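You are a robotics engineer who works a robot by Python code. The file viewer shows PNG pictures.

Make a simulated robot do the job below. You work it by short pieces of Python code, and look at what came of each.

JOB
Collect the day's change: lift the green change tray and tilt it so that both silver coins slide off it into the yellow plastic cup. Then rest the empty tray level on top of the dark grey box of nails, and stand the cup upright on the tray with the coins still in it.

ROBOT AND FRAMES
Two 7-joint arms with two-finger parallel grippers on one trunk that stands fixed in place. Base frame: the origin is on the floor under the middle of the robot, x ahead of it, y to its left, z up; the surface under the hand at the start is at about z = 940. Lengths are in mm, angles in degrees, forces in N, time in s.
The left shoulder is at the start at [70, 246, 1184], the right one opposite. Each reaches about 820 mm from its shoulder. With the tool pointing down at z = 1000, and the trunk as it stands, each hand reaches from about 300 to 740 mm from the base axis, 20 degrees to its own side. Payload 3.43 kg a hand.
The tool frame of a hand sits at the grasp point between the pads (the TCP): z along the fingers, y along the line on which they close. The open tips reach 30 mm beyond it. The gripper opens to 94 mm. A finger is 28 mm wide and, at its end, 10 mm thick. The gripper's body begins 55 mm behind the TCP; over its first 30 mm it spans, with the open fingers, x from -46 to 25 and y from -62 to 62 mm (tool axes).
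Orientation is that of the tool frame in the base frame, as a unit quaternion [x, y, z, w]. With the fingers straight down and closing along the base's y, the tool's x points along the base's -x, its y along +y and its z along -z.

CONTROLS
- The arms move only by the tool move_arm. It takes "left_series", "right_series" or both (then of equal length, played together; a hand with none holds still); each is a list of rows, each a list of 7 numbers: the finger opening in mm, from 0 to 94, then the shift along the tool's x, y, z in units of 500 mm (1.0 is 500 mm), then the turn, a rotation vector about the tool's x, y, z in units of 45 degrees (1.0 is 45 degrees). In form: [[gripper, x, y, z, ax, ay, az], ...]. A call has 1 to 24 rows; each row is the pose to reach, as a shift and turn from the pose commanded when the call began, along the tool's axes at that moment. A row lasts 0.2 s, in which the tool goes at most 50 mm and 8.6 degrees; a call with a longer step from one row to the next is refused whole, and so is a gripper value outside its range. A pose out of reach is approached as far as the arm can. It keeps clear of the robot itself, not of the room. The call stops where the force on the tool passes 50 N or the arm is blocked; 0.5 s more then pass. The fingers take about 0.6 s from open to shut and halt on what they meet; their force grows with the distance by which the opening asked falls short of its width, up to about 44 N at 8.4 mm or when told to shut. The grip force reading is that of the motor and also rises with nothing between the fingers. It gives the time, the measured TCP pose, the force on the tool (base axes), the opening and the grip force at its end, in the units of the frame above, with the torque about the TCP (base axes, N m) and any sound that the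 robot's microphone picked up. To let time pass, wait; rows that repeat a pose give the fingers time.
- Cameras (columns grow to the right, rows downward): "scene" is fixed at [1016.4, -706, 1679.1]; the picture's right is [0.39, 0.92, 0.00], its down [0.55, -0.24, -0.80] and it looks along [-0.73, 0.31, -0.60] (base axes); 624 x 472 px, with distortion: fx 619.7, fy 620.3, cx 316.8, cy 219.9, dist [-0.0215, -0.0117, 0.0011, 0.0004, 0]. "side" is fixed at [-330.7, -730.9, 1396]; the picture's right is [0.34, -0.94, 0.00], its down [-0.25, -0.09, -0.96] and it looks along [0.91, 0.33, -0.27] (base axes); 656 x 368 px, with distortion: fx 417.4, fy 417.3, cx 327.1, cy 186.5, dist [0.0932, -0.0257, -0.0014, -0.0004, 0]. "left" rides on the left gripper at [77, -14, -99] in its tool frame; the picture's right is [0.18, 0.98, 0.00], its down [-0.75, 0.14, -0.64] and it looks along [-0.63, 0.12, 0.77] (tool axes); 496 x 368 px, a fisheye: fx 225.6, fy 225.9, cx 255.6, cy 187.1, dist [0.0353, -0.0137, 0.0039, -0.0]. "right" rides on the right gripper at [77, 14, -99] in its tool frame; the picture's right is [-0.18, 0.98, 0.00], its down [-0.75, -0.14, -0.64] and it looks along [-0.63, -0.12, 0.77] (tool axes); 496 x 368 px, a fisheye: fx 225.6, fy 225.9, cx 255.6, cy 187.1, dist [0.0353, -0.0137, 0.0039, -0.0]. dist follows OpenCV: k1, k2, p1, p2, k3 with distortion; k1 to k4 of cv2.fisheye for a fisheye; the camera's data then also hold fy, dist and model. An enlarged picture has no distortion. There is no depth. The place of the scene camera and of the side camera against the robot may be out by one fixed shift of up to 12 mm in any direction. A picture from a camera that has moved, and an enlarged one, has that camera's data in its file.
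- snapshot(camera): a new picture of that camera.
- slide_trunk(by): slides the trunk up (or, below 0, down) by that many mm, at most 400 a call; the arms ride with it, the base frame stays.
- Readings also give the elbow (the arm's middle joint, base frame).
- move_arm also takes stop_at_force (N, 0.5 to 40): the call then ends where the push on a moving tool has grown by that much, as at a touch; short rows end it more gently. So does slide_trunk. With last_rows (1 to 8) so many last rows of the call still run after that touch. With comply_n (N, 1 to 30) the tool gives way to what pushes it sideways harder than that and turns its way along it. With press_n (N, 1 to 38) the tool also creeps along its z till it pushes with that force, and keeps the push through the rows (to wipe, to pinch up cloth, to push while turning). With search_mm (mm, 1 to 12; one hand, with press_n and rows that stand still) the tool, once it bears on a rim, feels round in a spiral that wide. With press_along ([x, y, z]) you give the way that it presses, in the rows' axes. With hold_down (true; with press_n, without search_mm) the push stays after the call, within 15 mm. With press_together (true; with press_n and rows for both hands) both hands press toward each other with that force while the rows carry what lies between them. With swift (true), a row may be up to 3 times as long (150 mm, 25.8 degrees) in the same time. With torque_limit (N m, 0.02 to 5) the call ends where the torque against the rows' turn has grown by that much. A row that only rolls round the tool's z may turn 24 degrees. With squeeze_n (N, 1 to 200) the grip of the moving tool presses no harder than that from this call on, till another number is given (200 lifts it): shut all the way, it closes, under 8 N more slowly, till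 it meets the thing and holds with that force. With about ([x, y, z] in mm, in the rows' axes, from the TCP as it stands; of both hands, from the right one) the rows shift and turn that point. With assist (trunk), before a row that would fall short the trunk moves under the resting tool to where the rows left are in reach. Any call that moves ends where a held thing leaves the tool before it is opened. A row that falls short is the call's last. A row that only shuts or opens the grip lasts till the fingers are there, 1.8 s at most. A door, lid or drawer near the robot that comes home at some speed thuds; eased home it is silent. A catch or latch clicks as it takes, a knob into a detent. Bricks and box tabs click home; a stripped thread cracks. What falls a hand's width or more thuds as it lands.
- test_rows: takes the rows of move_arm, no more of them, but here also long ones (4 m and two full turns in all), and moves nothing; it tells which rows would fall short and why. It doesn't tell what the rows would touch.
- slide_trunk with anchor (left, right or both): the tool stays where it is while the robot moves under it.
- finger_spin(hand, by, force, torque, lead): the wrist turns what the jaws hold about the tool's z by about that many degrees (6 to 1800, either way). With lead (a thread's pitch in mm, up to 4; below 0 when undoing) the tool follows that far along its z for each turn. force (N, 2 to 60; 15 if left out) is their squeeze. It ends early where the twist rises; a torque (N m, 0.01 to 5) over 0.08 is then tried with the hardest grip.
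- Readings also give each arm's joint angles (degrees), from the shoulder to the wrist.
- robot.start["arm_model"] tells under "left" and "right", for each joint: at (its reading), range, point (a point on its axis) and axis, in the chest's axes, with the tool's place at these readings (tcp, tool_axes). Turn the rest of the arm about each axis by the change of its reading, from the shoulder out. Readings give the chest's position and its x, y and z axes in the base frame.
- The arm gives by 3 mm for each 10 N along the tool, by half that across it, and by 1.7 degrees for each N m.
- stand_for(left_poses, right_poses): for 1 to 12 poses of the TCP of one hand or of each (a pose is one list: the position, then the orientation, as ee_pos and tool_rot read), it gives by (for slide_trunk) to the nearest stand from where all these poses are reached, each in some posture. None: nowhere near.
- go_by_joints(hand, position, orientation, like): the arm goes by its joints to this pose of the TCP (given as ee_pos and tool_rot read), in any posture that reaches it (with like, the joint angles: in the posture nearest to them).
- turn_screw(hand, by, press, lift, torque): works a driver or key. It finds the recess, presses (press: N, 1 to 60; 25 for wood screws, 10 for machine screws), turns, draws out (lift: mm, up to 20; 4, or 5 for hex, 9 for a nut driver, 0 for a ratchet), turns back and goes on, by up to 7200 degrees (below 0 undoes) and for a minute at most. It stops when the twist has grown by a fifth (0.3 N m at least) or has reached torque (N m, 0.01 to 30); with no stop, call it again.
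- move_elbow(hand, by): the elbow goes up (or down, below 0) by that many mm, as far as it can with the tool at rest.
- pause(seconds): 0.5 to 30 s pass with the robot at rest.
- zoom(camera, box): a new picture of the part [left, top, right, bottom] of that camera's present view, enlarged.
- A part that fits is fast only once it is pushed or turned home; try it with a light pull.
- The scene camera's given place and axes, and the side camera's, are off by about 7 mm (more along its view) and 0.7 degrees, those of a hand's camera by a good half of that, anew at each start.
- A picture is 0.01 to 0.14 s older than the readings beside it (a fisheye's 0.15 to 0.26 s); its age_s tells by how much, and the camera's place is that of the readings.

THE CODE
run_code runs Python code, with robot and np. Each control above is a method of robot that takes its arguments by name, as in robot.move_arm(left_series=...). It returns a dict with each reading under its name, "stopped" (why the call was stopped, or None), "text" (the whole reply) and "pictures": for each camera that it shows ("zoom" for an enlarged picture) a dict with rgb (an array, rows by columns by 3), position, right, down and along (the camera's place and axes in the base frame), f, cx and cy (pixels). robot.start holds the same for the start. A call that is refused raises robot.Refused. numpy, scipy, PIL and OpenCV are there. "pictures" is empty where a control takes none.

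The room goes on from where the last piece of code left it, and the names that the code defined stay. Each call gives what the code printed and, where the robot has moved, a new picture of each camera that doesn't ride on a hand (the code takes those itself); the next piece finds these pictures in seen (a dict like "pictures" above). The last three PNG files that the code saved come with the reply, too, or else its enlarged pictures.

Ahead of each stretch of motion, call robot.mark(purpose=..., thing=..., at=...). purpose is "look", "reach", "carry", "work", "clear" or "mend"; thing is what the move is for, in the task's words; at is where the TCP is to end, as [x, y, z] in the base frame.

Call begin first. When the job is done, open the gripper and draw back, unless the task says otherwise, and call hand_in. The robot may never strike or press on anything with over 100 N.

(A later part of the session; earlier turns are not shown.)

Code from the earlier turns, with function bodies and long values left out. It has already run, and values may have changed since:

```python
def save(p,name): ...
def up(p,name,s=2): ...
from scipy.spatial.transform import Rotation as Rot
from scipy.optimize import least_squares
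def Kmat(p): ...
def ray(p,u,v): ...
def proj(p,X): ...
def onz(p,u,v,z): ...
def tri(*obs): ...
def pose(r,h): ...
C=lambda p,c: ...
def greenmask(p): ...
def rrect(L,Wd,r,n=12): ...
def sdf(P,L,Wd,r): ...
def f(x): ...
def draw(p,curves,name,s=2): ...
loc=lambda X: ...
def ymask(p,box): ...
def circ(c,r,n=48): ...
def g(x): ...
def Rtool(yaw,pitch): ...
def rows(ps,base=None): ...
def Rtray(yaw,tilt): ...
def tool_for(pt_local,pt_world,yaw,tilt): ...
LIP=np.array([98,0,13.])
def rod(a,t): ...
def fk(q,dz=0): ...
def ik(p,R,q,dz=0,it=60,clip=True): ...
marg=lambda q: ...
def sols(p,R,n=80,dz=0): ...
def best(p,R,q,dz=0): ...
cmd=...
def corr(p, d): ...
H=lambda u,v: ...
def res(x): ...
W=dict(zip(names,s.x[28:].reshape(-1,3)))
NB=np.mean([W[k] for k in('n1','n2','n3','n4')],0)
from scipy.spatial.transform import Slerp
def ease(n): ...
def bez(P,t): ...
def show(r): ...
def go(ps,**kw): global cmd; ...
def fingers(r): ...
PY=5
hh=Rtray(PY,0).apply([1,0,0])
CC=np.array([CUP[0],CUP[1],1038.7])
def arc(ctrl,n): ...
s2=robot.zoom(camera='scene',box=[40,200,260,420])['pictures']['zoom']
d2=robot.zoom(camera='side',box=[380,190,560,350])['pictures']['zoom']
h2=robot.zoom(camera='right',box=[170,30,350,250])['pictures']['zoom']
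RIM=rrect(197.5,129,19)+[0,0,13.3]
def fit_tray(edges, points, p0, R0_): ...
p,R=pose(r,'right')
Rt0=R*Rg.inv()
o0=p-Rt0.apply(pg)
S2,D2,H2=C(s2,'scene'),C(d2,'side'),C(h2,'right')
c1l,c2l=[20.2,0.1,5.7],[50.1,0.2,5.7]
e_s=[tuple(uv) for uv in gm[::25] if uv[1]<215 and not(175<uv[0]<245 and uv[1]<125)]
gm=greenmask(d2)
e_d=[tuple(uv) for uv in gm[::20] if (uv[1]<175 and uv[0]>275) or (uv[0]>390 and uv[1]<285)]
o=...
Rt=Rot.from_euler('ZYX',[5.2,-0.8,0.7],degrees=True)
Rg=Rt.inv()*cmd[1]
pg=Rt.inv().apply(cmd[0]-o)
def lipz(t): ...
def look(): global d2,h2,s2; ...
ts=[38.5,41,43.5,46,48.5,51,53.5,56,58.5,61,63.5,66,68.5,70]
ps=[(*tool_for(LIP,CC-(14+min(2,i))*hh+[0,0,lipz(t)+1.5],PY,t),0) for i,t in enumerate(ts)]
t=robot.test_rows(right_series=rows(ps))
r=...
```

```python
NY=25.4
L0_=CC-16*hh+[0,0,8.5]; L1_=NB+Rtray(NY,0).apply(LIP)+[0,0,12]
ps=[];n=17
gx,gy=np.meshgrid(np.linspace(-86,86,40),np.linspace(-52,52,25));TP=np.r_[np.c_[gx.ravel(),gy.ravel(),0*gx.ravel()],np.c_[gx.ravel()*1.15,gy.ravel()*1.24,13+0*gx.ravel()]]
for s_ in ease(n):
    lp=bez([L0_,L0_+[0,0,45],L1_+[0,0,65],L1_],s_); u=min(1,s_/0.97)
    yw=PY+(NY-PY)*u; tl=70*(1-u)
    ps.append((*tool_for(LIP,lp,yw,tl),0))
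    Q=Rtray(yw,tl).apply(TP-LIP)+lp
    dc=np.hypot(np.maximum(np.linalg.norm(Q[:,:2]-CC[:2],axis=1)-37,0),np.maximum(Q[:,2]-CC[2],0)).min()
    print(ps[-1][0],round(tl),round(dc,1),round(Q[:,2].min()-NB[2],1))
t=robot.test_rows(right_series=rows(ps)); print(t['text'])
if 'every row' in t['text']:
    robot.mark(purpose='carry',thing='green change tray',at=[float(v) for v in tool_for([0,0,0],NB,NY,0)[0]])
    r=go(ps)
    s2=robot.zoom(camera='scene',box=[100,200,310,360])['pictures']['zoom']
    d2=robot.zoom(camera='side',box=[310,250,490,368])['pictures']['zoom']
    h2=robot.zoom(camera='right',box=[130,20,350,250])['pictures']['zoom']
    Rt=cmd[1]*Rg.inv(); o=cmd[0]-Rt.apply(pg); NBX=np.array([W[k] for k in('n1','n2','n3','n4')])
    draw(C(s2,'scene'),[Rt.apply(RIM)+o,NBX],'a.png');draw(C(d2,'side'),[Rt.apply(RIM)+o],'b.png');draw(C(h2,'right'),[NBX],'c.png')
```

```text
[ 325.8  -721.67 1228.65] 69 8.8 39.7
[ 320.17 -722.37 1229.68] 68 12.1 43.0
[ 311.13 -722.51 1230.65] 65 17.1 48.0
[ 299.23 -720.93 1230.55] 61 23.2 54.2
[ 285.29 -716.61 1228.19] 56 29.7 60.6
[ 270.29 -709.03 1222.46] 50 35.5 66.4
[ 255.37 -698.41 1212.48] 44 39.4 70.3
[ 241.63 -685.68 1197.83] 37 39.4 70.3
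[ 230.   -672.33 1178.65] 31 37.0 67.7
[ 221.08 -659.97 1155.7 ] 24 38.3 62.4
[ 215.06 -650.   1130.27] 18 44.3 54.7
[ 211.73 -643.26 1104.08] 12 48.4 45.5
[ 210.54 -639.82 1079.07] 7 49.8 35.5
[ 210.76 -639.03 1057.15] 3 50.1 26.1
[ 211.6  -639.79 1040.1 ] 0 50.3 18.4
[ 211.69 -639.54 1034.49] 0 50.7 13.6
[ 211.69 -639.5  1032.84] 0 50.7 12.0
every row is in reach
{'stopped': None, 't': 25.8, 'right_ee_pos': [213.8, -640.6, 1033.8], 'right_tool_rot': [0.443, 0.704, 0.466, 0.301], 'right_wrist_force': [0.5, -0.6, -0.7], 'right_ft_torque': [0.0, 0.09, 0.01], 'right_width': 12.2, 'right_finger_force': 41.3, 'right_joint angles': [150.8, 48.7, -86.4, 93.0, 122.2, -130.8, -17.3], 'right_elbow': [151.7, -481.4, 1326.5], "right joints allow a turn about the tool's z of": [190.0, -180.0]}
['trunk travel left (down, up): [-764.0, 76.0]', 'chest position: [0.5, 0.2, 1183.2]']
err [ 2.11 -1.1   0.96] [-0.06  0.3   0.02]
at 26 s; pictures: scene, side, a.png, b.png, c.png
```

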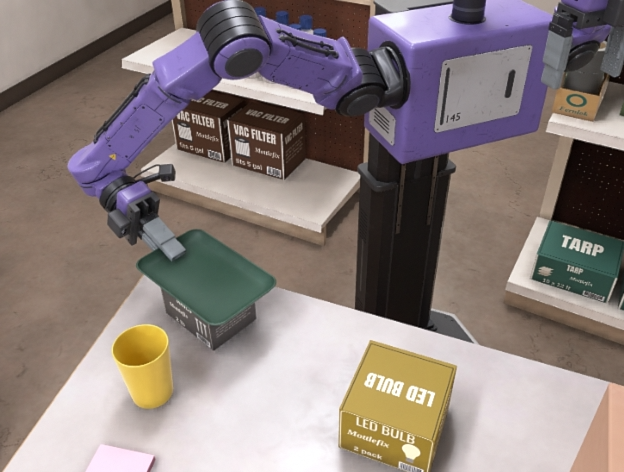

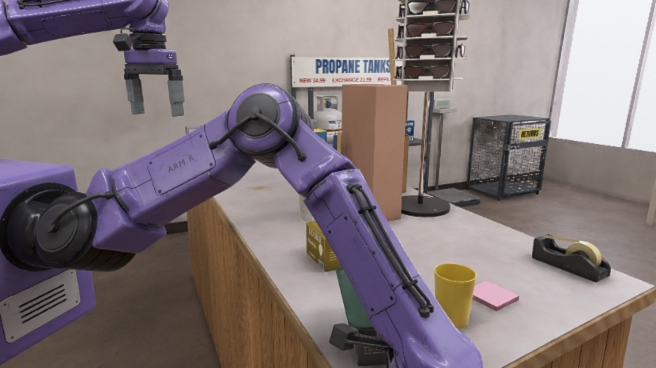

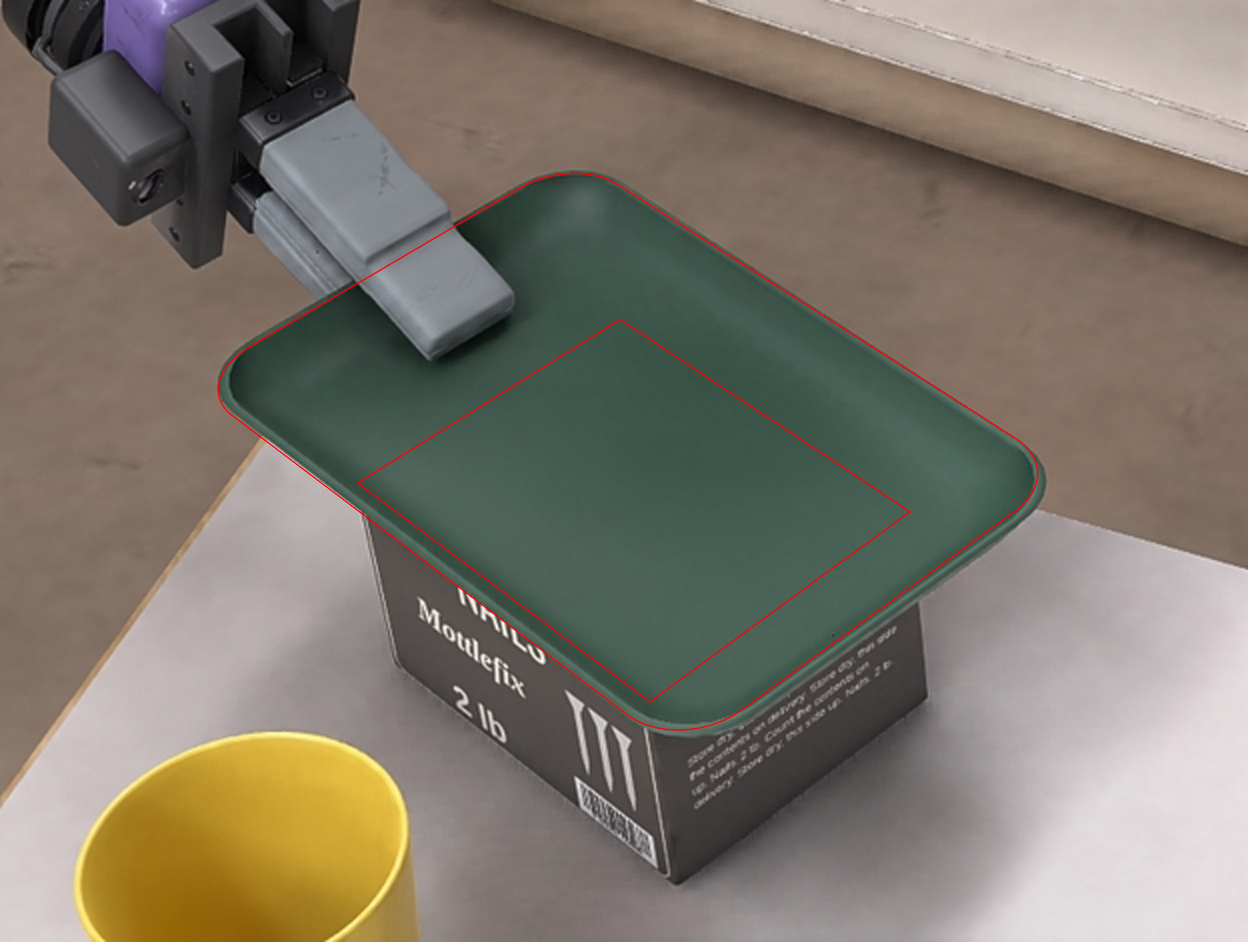

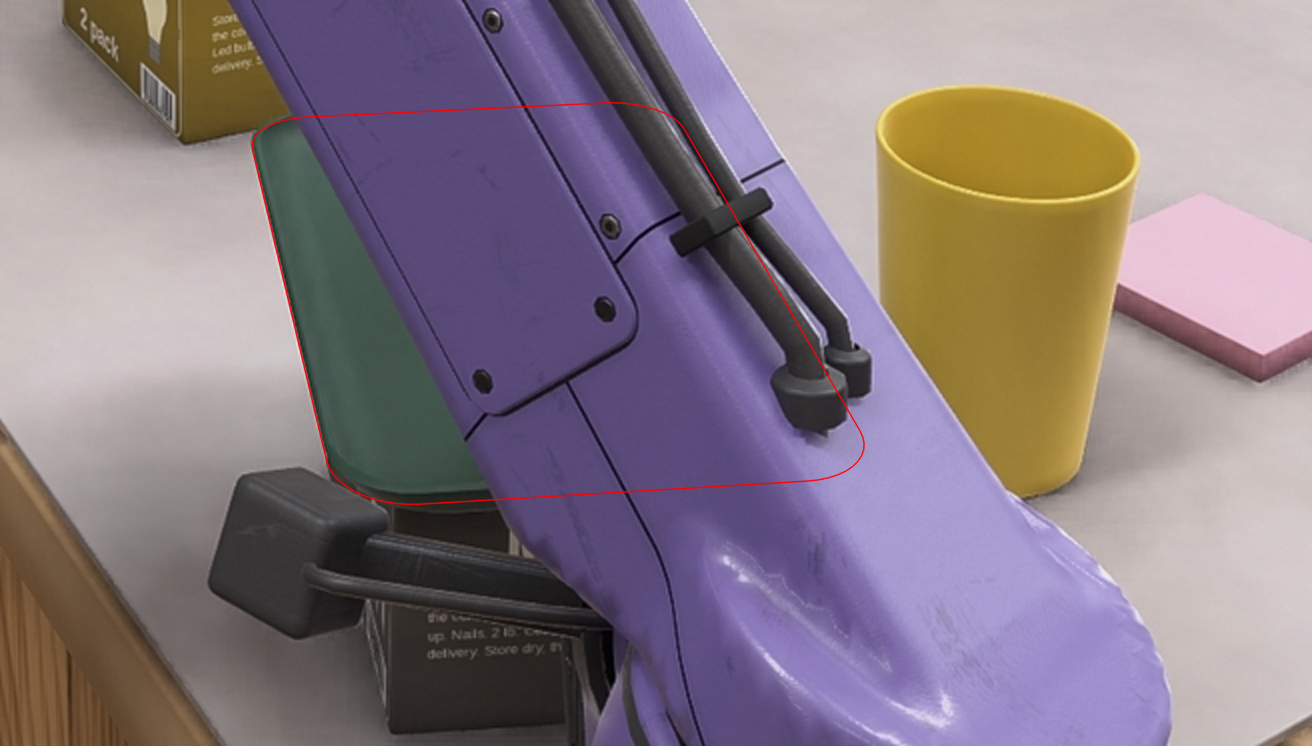

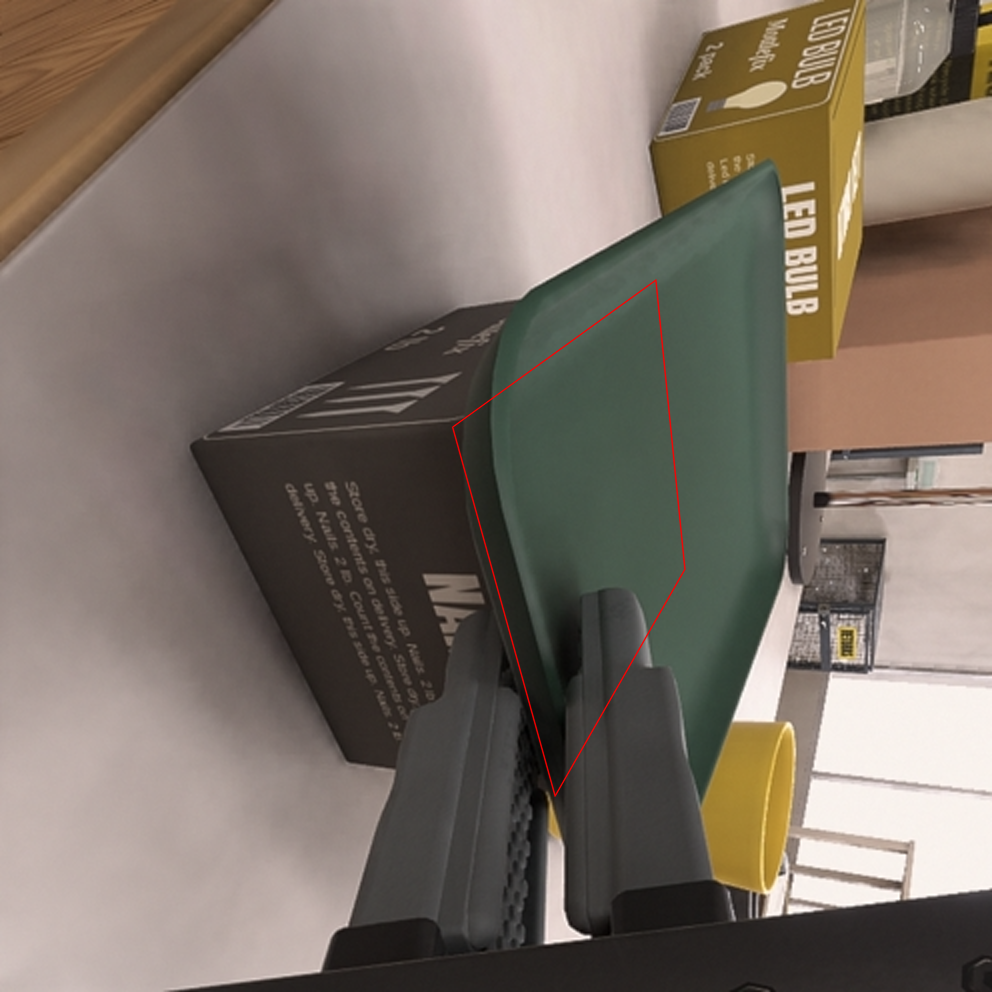

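```python
hn=Rtray(NY,0).apply([1,0,0])
ps=[(cmd[0]-2*hn+[0,0,-d],cmd[1],0) for d in (4,8,10.5,12.5,14,15.5)]
r=go(ps,stop_at_force=2.5)
s2=robot.zoom(camera='scene',box=[100,200,310,360])['pictures']['zoom']
d2=robot.zoom(camera='side',box=[310,250,490,368])['pictures']['zoom']
rimN=Rtray(NY,0).apply(RIM)+NB
draw(C(s2,'scene'),[rimN],'a.png');draw(C(d2,'side'),[rimN],'b.png')
```

```text
{'stopped': "stopped in row 6 (right hand): the force on the tool changed by as much as was asked; the commanded pose now lies on the row's line, as far along as the tool got", 't': 27.8, 'right_ee_pos': [210.1, -640.7, 1018.8], 'right_tool_rot': [0.443, 0.702, 0.47, 0.301], 'right_wrist_force': [0.0, 0.9, 1.7], 'right_ft_torque': [0.1, 0.07, 0.02], 'right_width': 12.2, 'right_finger_force': 41.8, 'right_joint angles': [150.6, 51.2, -85.6, 91.6, 121.6, -130.2, -18.3], 'right_elbow': [151.1, -492.8, 1318.5], "right joints allow a turn about the tool's z of": [190.0, -170.0]}
['trunk travel left (down, up): [-763.0, 77.0]', 'chest position: [0.3, 0.7, 1183.2]', "stopped in row 6 (right hand): the force on the tool changed by as much as was asked; the commanded pose now lies on the row's line, as far along as the tool got"]
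err [ 0.22 -0.34  1.46] [0.37 0.03 0.05]
at 28 s; pictures: scene, side, a.png, b.png
```

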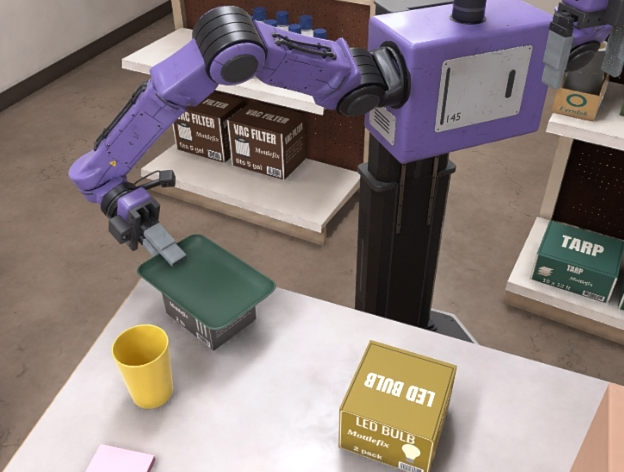

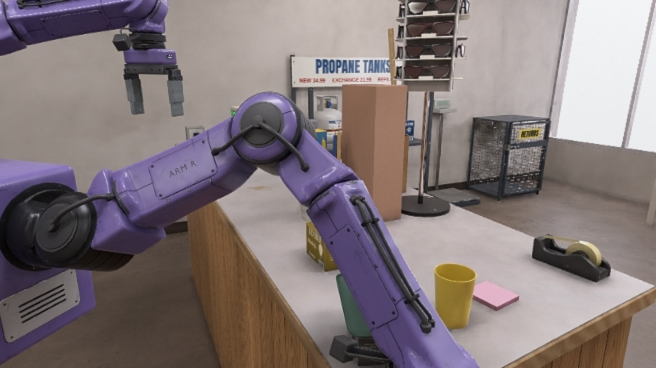

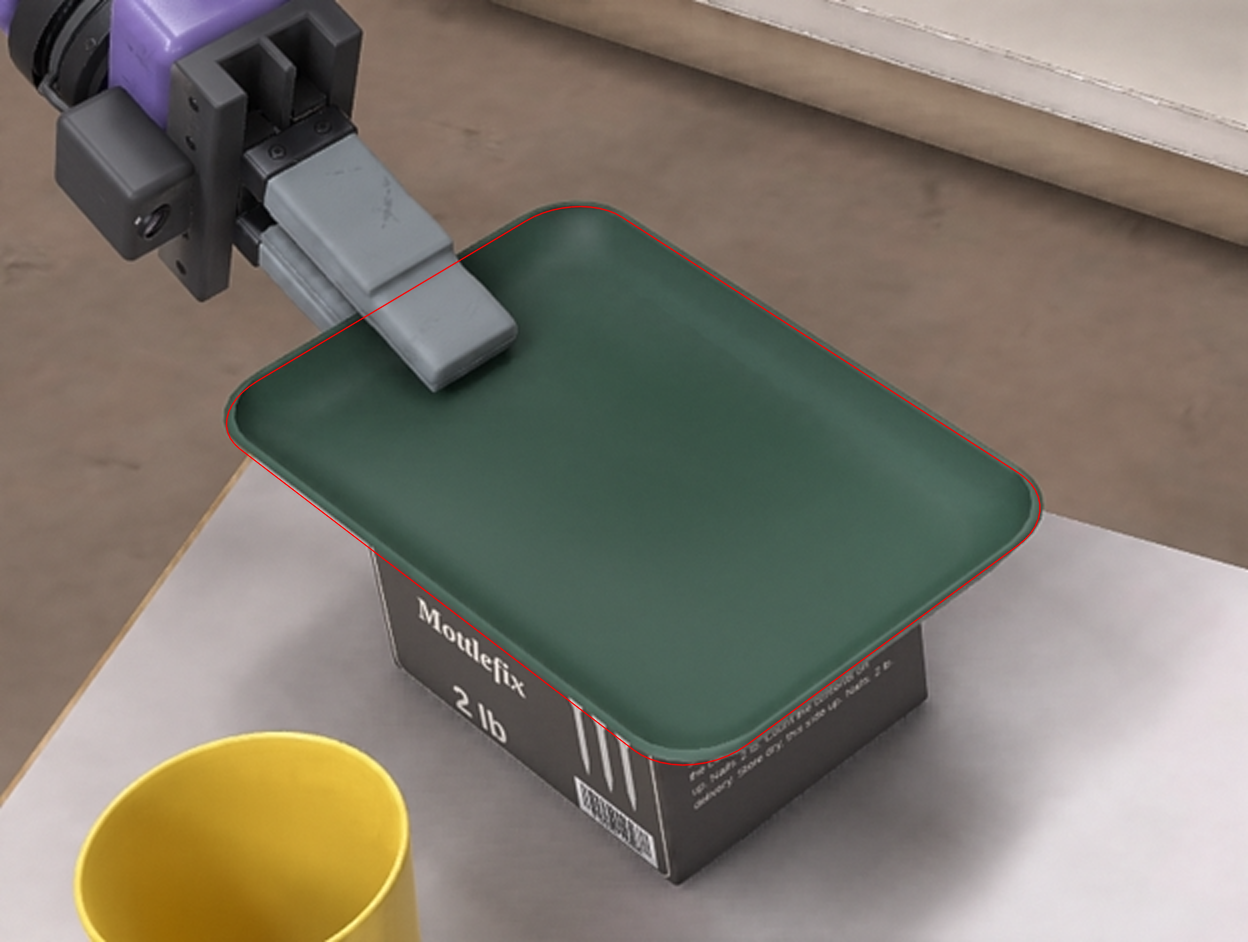

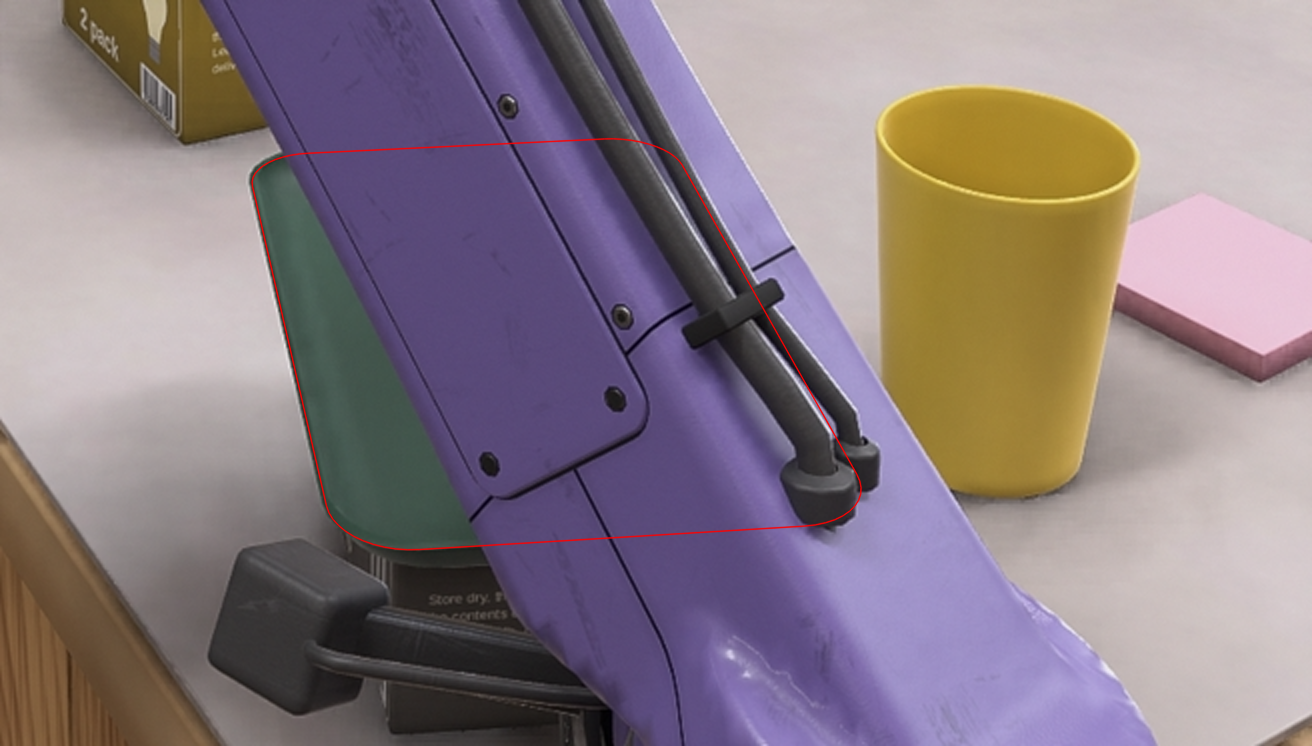

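```python
p0_,R0_=cmd[0].copy(),cmd[1]
zt=R0_.apply([0,0,1])
ps1=[(p0_,R0_,24),(p0_,R0_,40)]+[(p0_-zt*d,R0_,44) for d in (8,26,44,52)]
pb=ps1[-1][0]; Rc=Rtool(NY,90); PC=np.array([CC[0],CC[1],1025.])
ctrl=[pb,pb+[0,-10,90],pb+[90,-40,150],PC+[0,0,170],PC+[0,0,110],PC+[0,0,60],PC]
sl=Slerp([0,1],Rot.concatenate([R0_,Rc]))
ps2=[]
for p,s_ in arc(ctrl,19):
    u=min(1,s_/0.8); w=min(94,44+100*s_+3); R=sl(u); ps2.append((p,R,w))
    F=np.array([[x,sg*(w/2+y),z] for x in(-14,0,14) for sg in(-1,1) for y in(0,12) for z in(30,15,0,-25,-55)]+[[x,y,-55] for x in(-46,25) for y in(-62,0,62)])
    Q=p+R.apply(F); Ql=Rtray(NY,0).inv().apply(Q-NB)
    dt=np.hypot(np.maximum(sdf(Ql,198,129,19),0),np.maximum(Ql[:,2]-14,0)).min()
    dc=np.hypot(np.maximum(np.linalg.norm(Q[:,:2]-CC[:2],axis=1)-36.5,0),np.maximum(Q[:,2]-CC[2],0)).min()
    print(p,round(u*68),round(w),round(dt),round(dc))
print(robot.test_rows(right_series=rows(ps1[-1:]+ps2))['text'])
```

```text
[ 166.53 -661.45 1041.21] 1 48 27 173
[ 167.07 -662.51 1049.45] 2 50 29 172
[ 169.4  -664.54 1062.72] 5 53 30 171
[ 175.4  -667.81 1079.96] 9 58 35 168
[ 186.87 -672.36 1099.31] 14 63 41 162
[ 204.63 -677.96 1118.5 ] 19 70 50 153
[ 228.27 -684.16 1135.57] 25 77 60 142
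[ 256.64 -690.54 1149.08] 32 85 71 130
[ 288.3  -696.76 1157.89] 39 93 82 121
[ 321.57 -702.52 1160.74] 46 94 93 108
[ 354.2  -707.53 1155.78] 53 94 100 91
[ 382.06 -711.33 1140.76] 60 94 100 72
[ 399.5  -713.45 1116.93] 66 94 93 50
[ 406.67 -714.23 1091.22] 68 94 82 24
[ 408.77 -714.45 1068.33] 68 94 75 10
[ 409.2  -714.49 1049.77] 68 94 74 10
[ 409.25 -714.49 1036.14] 68 94 74 10
[ 409.25 -714.49 1027.8 ] 68 94 74 10
[ 409.25 -714.49 1025.  ] 68 94 74 10
every row is in reach
at 28 s; pictures: scene, side
```

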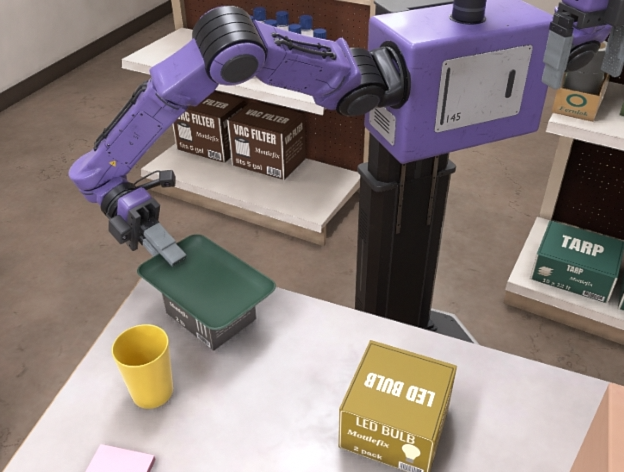

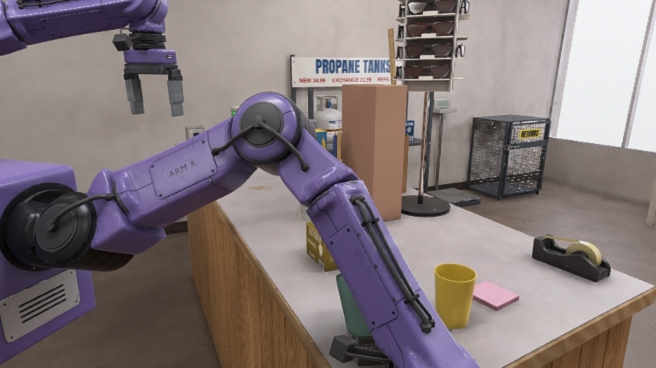

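```python
robot.mark(purpose='clear',thing='green change tray',at=[float(v) for v in pb])
r=go(ps1)
if not r['stopped'] and r['right_width']>38:
    robot.mark(purpose='reach',thing='yellow plastic cup',at=[float(v) for v in PC])
    r=go(ps2)
def look2():
    global s2,d2,h2
    s2=robot.zoom(camera='scene',box=[60,170,320,420])['pictures']['zoom']
    d2=robot.zoom(camera='side',box=[310,200,530,368])['pictures']['zoom']
    h2=robot.zoom(camera='right',box=[130,20,380,250])['pictures']['zoom']
look2()
draw(C(s2,'scene'),[rimN]+fingers(r),'a.png');draw(C(d2,'side'),[rimN],'b.png');draw(C(h2,'right'),[circ(CC,36)],'c.png')
```

```text
{'stopped': None, 't': 29.9, 'right_ee_pos': [166.2, -659.8, 1039.4], 'right_tool_rot': [0.444, 0.703, 0.468, 0.301], 'right_wrist_force': [0.3, -0.2, -0.1], 'right_ft_torque': [-0.05, -0.02, 0.02], 'right_width': 44.3, 'right_finger_force': 0.1, 'right_joint angles': [158.9, 53.7, -95.1, 86.2, 121.2, -136.2, -12.7], 'right_elbow': [122.5, -496.0, 1320.6], "right joints allow a turn about the tool's z of": [180.0, -180.0]}
['trunk travel left (down, up): [-763.0, 77.0]', 'chest position: [0.4, 0.4, 1183.2]']
err [-0.29  1.33  0.98] [-0.18  0.19 -0.1 ]
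{'stopped': None, 't': 34.0, 'right_ee_pos': [408.2, -713.7, 1026.8], 'right_tool_rot': [0.533, 0.846, 0.0, 0.001], 'right_wrist_force': [0.4, -0.1, -0.3], 'right_ft_torque': [-0.01, 0.03, -0.03], 'right_width': 93.3, 'right_finger_force': 0.1, 'right_joint angles': [102.0, 23.7, -82.7, 57.0, 106.6, -103.6, 17.6], 'right_elbow': [319.7, -391.8, 1233.1], "right joints allow a turn about the tool's z of": [150.0, -200.0]}
['trunk travel left (down, up): [-763.0, 77.0]', 'chest position: [0.5, 0.4, 1183.2]']
err [-1.05  0.79  1.8 ] [-0.06 -0.1   0.18]
at 34 s; pictures: scene, side, a.png, b.png, c.png
```

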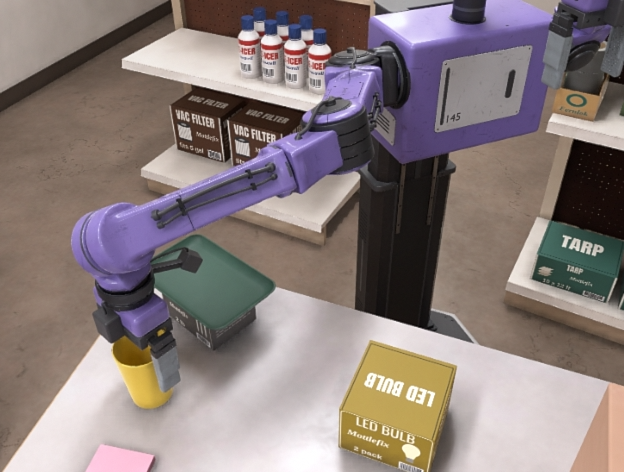

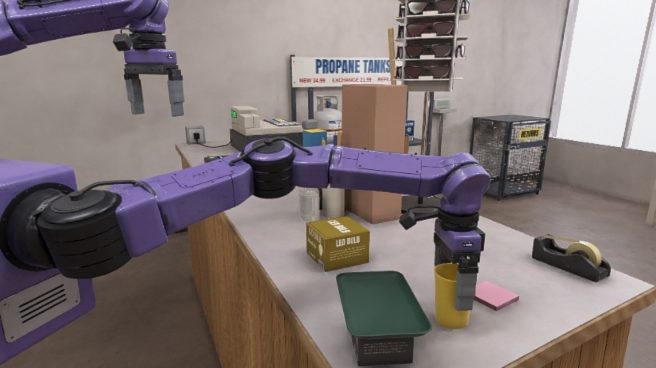

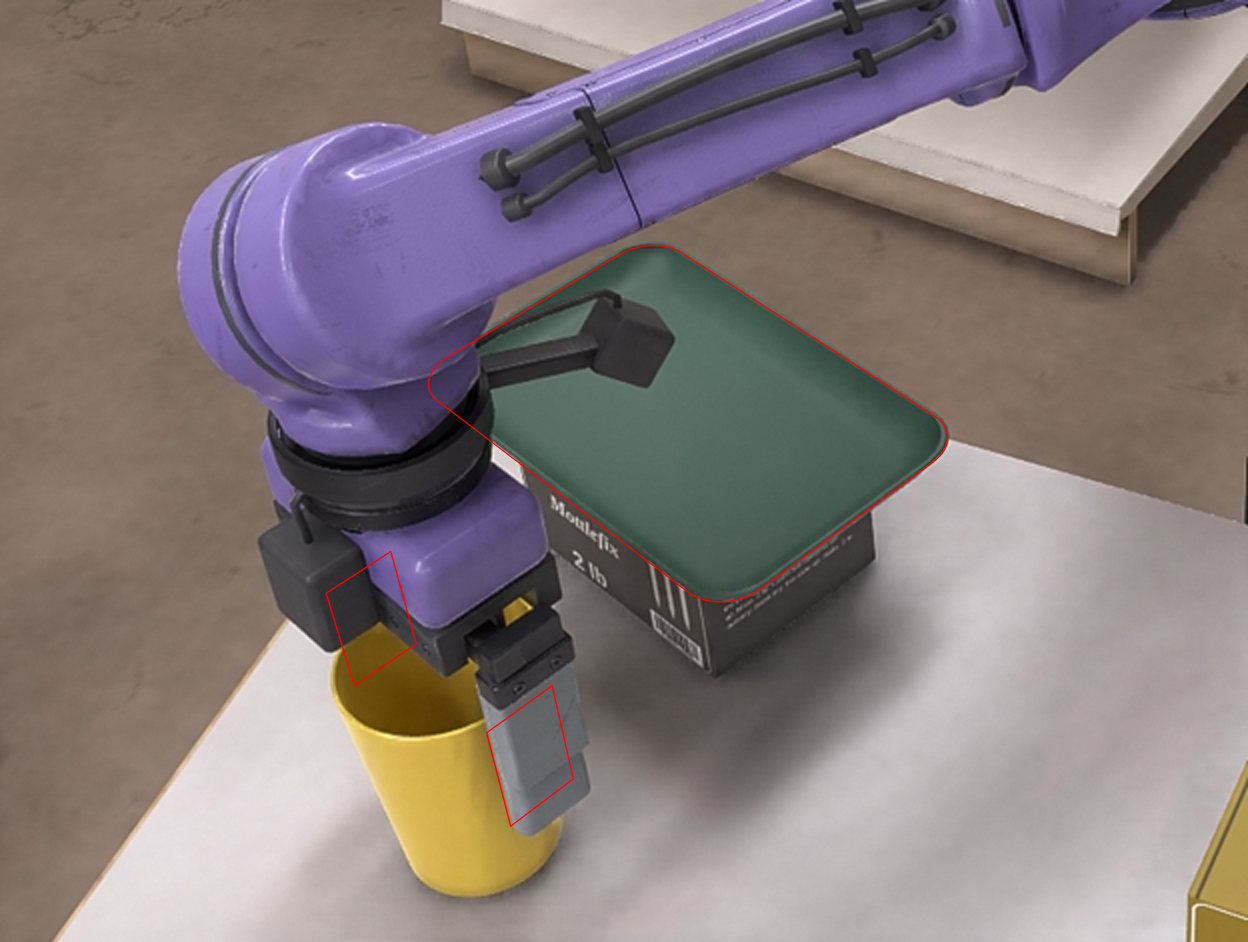

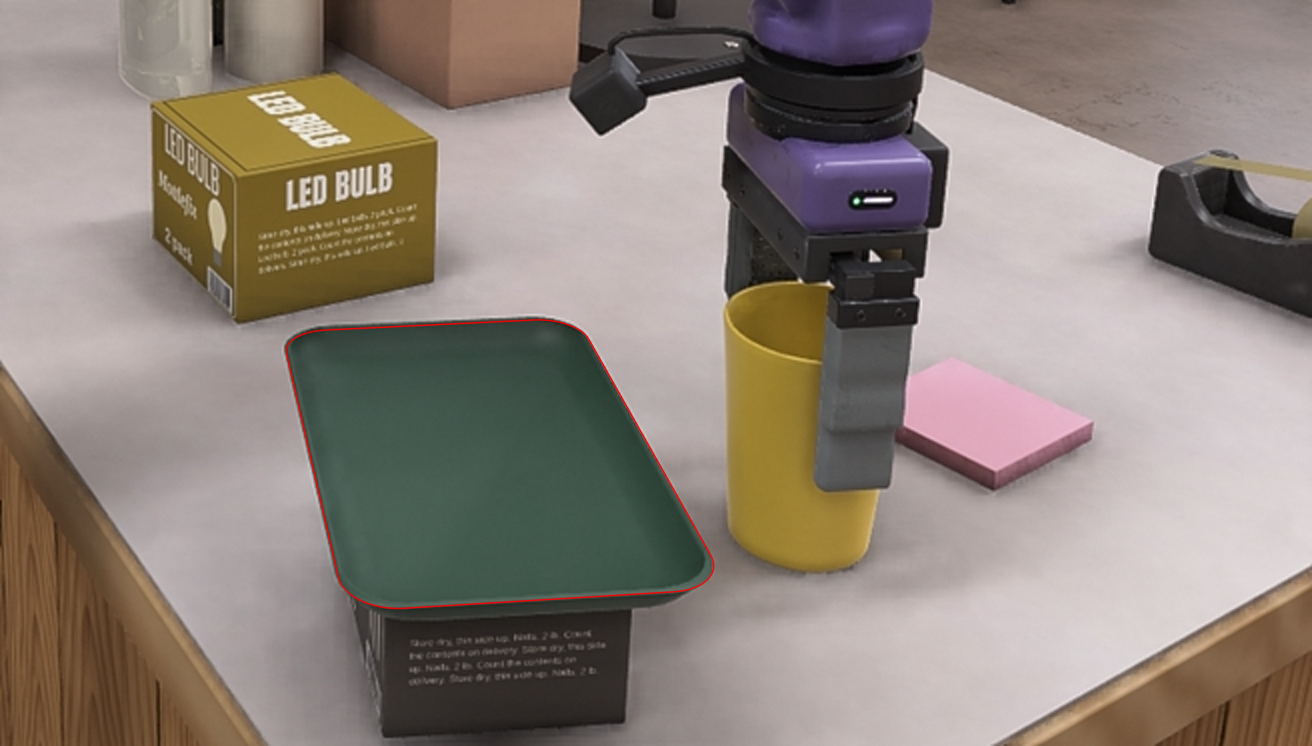

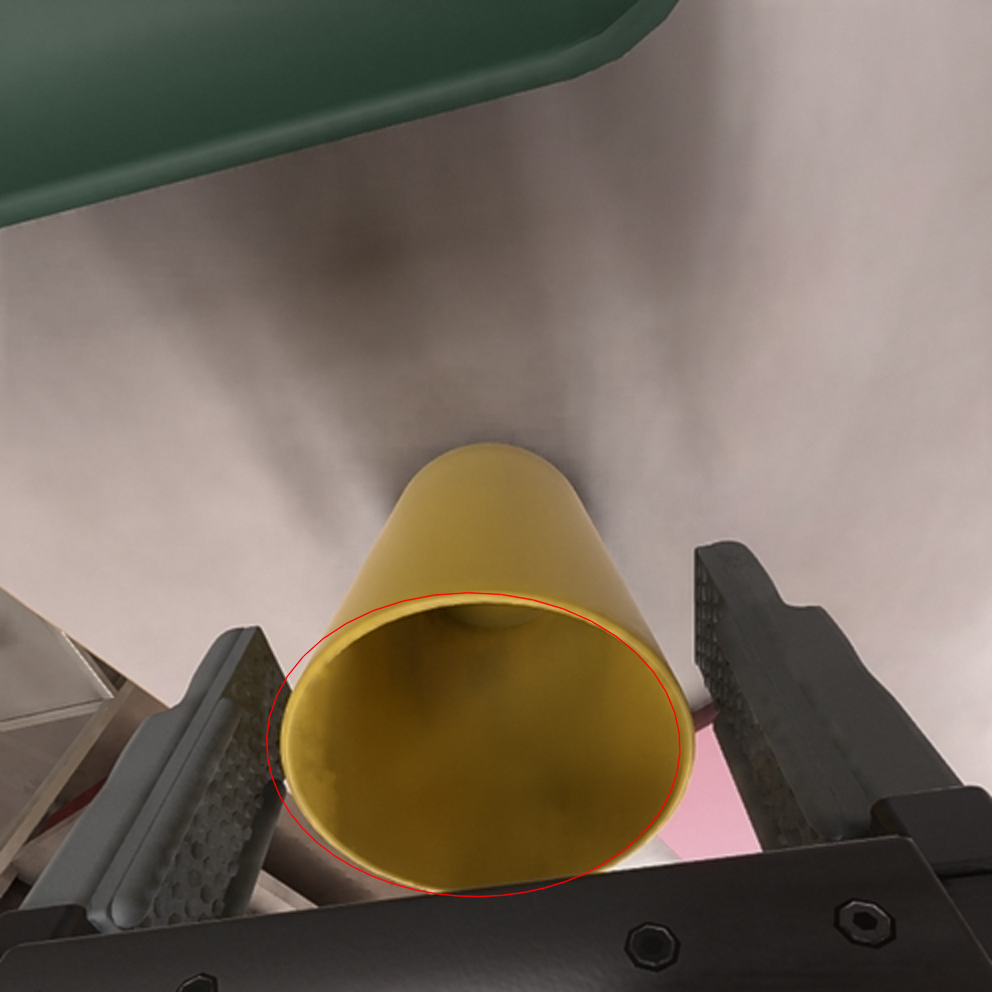

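```python
pt=cmd[0]+Rc.apply([-1.3,2.6,0])
r=go([(pt,Rc,82),(pt,Rc,0),(pt,Rc,0)],squeeze_n=15)
rg=r
look2(); up(s2,'a.png');up(d2,'b.png');up(h2,'c.png')
```

```text
{'stopped': None, 't': 35.8, 'right_ee_pos': [411.8, -713.4, 1026.2], 'right_tool_rot': [0.533, 0.846, 0.0, 0.001], 'right_wrist_force': [-0.4, -0.4, 0.0], 'right_mean force': [-0.47, -0.21, 0.26], 'right_ft_torque': [0.01, 0.01, 0.0], 'right_width': 74.1, 'right_finger_force': 12.3, 'right_joint angles': [102.1, 24.1, -82.3, 55.6, 106.2, -103.6, 18.5], 'right_elbow': [317.2, -390.7, 1230.6], "right joints allow a turn about the tool's z of": [150.0, -200.0]}
['trunk travel left (down, up): [-763.0, 77.0]', 'chest position: [0.3, 0.6, 1183.2]']
err [-0.35  1.15  1.2 ] [-0.06 -0.1   0.18]
at 36 s; pictures: scene, side, a.png, b.png, c.png
```

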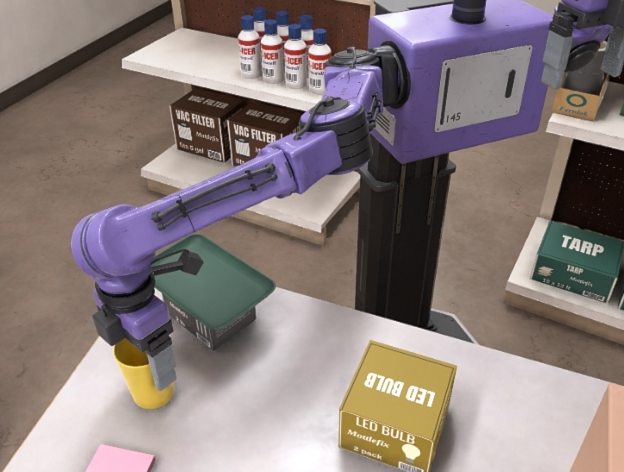

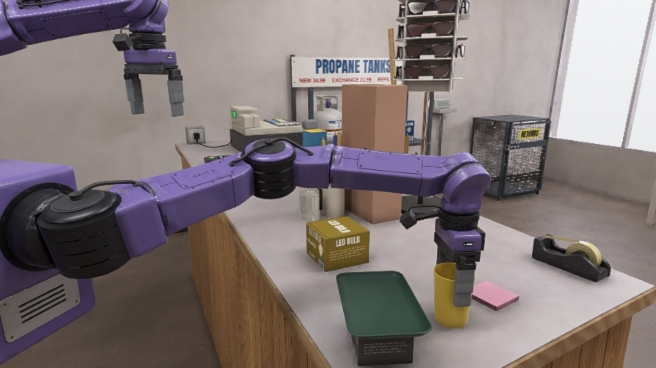

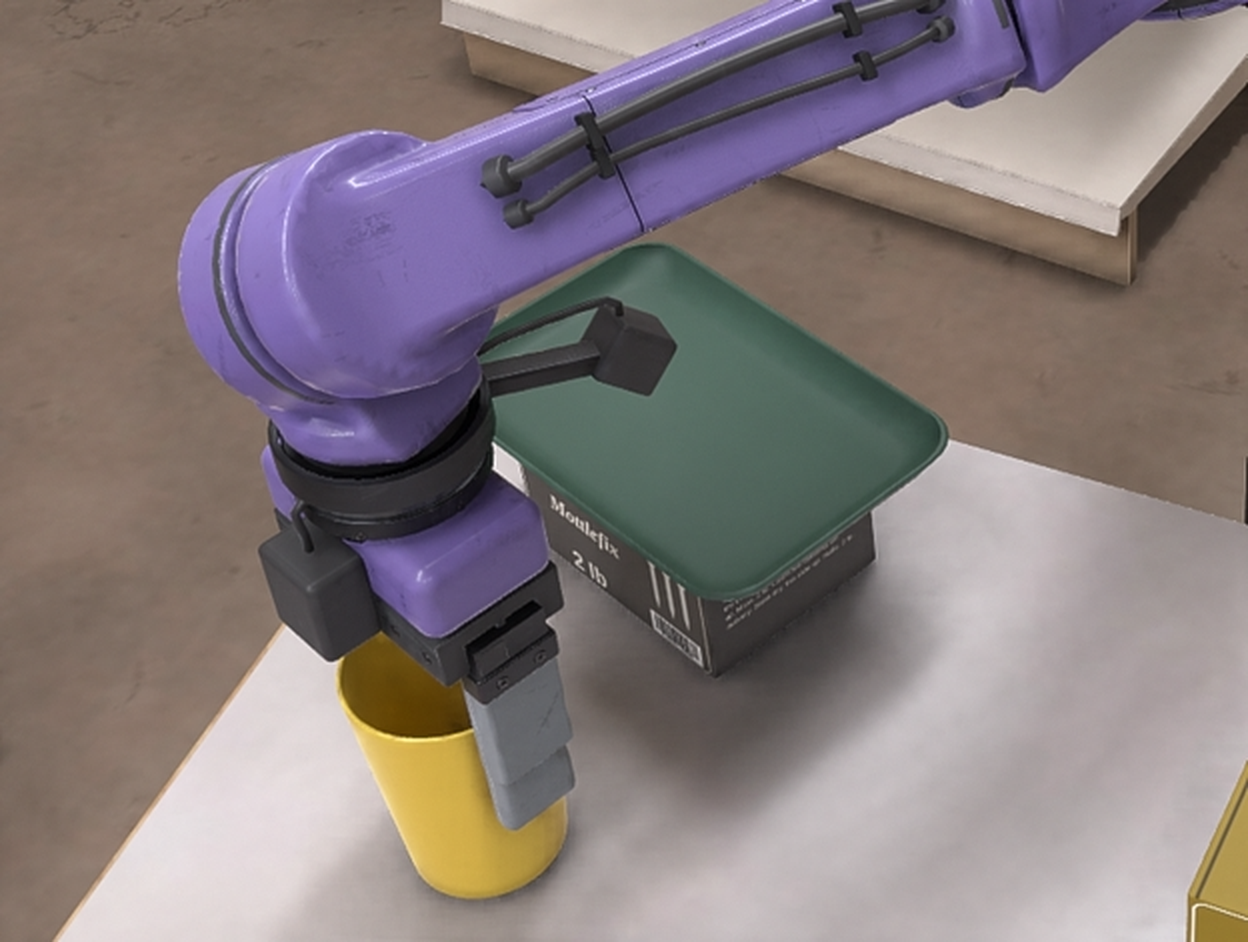

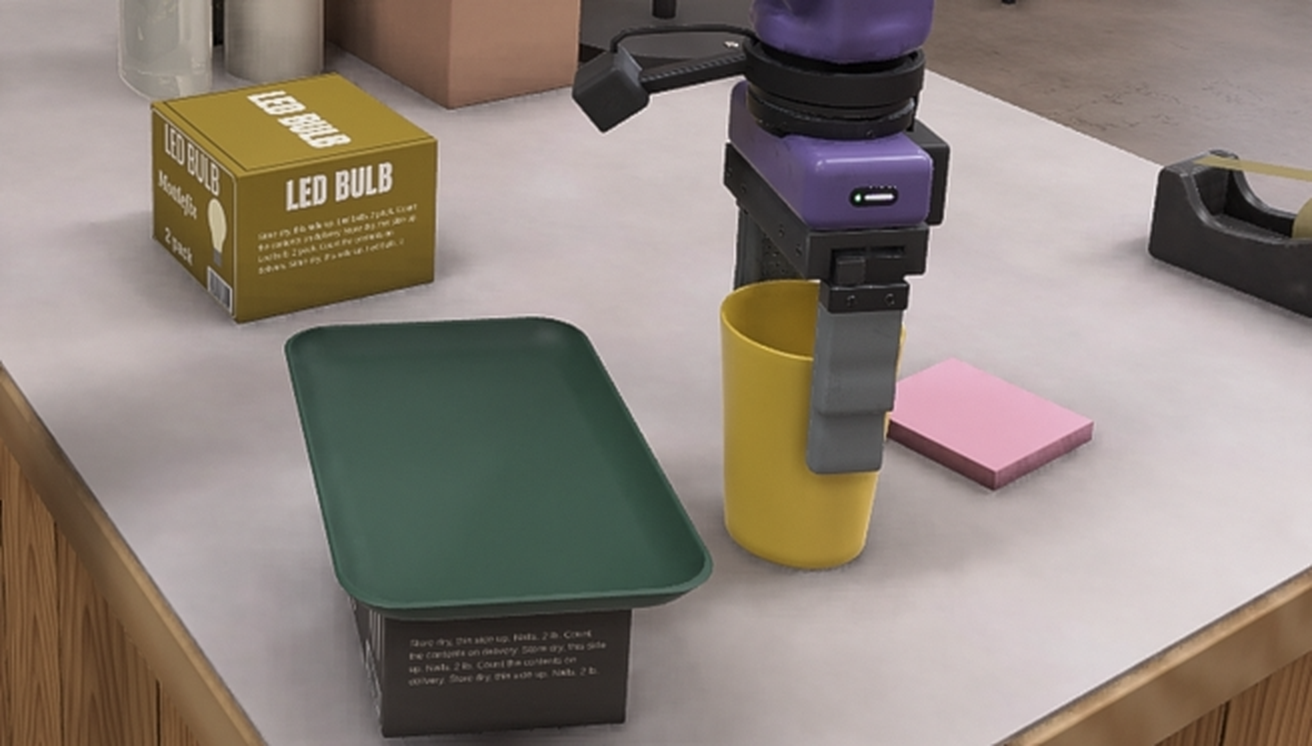

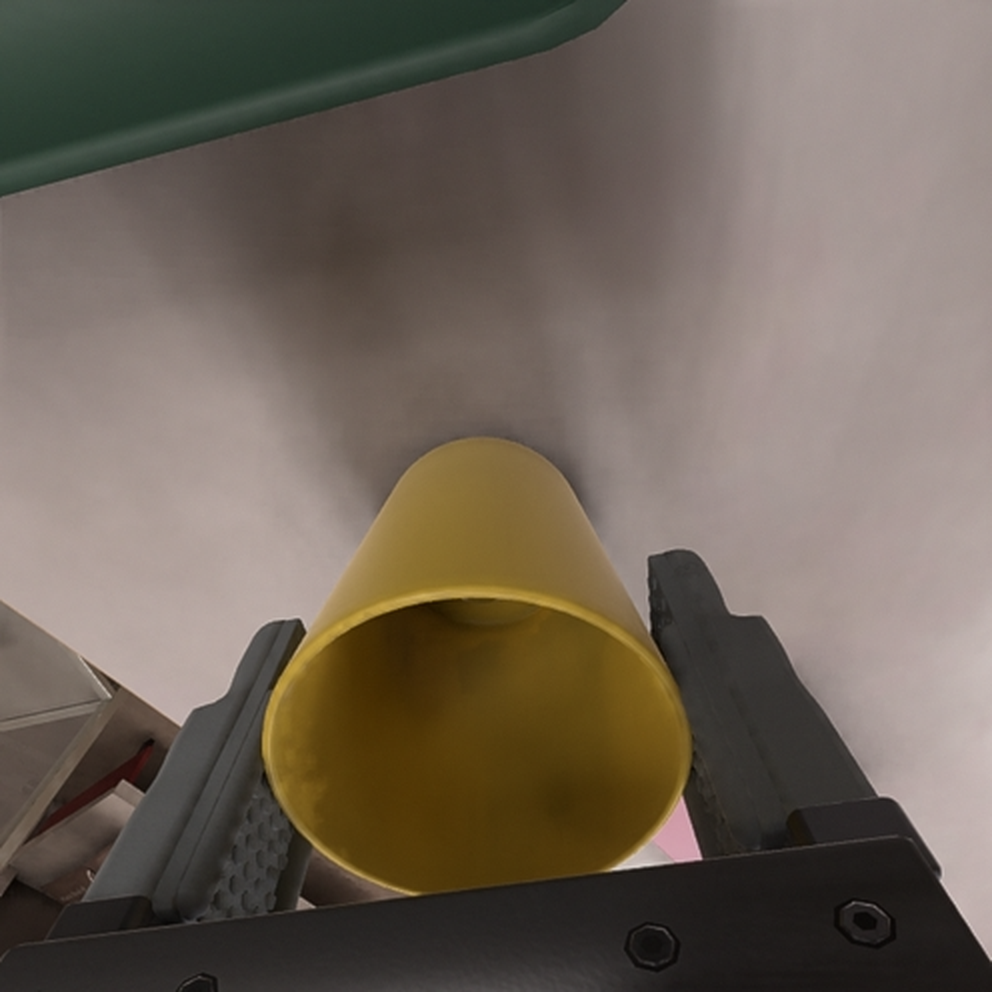

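```python
PE=np.array([NB[0]+1,NB[1]-1,1096.5]); pa=PE+[0,0,8]
ctrl=[cmd[0],cmd[0]+[0,0,100],cmd[0]+[0,0,145],pa+[5,-5,48],pa]
ps=[(p,Rc,0) for p,_ in arc(ctrl,14)]
cl=[]
for p,_,_ in ps:
    Q=np.r_[circ(p-[0,0,86],29),circ(p-[0,0,60],31),circ(p-[0,0,30],33.5),circ(p,36)];Ql=Rtray(NY,0).inv().apply(Q-NB)
    cl.append(np.hypot(sdf(Ql,198,129,19),Ql[:,2]-13).min())
print(np.round(cl))
t=robot.test_rows(right_series=rows(ps)); print(t['text'])
if 'every row' in t['text'] and min(cl)>15:
    robot.mark(purpose='carry',thing='yellow plastic cup',at=[float(v) for v in PE])
    r=go(ps)
    if not r['stopped'] and r['right_width']>68:
        r=go([(pa-[0,0,d],Rc,0) for d in (3.5,6,8,9.5,11,12.5)],stop_at_force=2.5)
look2(); draw(C(s2,'scene'),[rimN,circ(NB+[0,0,3],28.3)],'a.png');draw(C(d2,'side'),[rimN,circ(NB+[0,0,3],28.3),circ(NB+[0,0,102],36)],'b.png');up(h2,'c.png')
```

```text
[54. 56. 55. 57. 55. 45. 38. 38. 36. 29. 27. 31. 34. 34.]
every row is in reach
{'stopped': None, 't': 39.1, 'right_ee_pos': [299.7, -599.8, 1105.6], 'right_tool_rot': [0.533, 0.846, 0.0, 0.001], 'right_wrist_force': [0.3, 0.7, -0.5], 'right_ft_torque': [-0.05, -0.01, 0.0], 'right_width': 74.0, 'right_finger_force': 11.8, 'right_joint angles': [109.5, -1.9, -94.9, 103.3, 105.5, -110.2, -2.2], 'right_elbow': [342.0, -267.9, 1282.1], "right joints allow a turn about the tool's z of": [170.0, -200.0]}
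['trunk travel left (down, up): [-763.0, 77.0]', 'chest position: [-0.0, 0.3, 1181.8]']
err [1.42 0.39 1.1 ] [-0.06 -0.1   0.18]
{'stopped': "stopped in row 4 (right hand): the force on the tool changed by as much as was asked; the commanded pose now lies on the row's line, as far along as the tool got", 't': 40.4, 'right_ee_pos': [298.1, -599.5, 1100.8], 'right_tool_rot': [0.534, 0.845, 0.0, 0.001], 'right_wrist_force': [-0.5, 0.9, 0.5], 'right_ft_torque': [0.01, -0.02, -0.01], 'right_width': 74.0, 'right_finger_force': 12.5, 'right_joint angles': [109.3, -1.8, -94.3, 103.6, 105.5, -109.4, -2.8], 'right_elbow': [345.1, -265.4, 1280.7], "right joints allow a turn about the tool's z of": [170.0, -200.0]}
['trunk travel left (down, up): [-762.0, 78.0]', 'chest position: [-0.2, 0.5, 1181.8]', "stopped in row 4 (right hand): the force on the tool changed by as much as was asked; the commanded pose now lies on the row's line, as far along as the tool got"]
err [-0.18  0.69  8.8 ] [-0.06 -0.1   0.02]
at 40 s; pictures: scene, side, a.png, b.png, c.png
```

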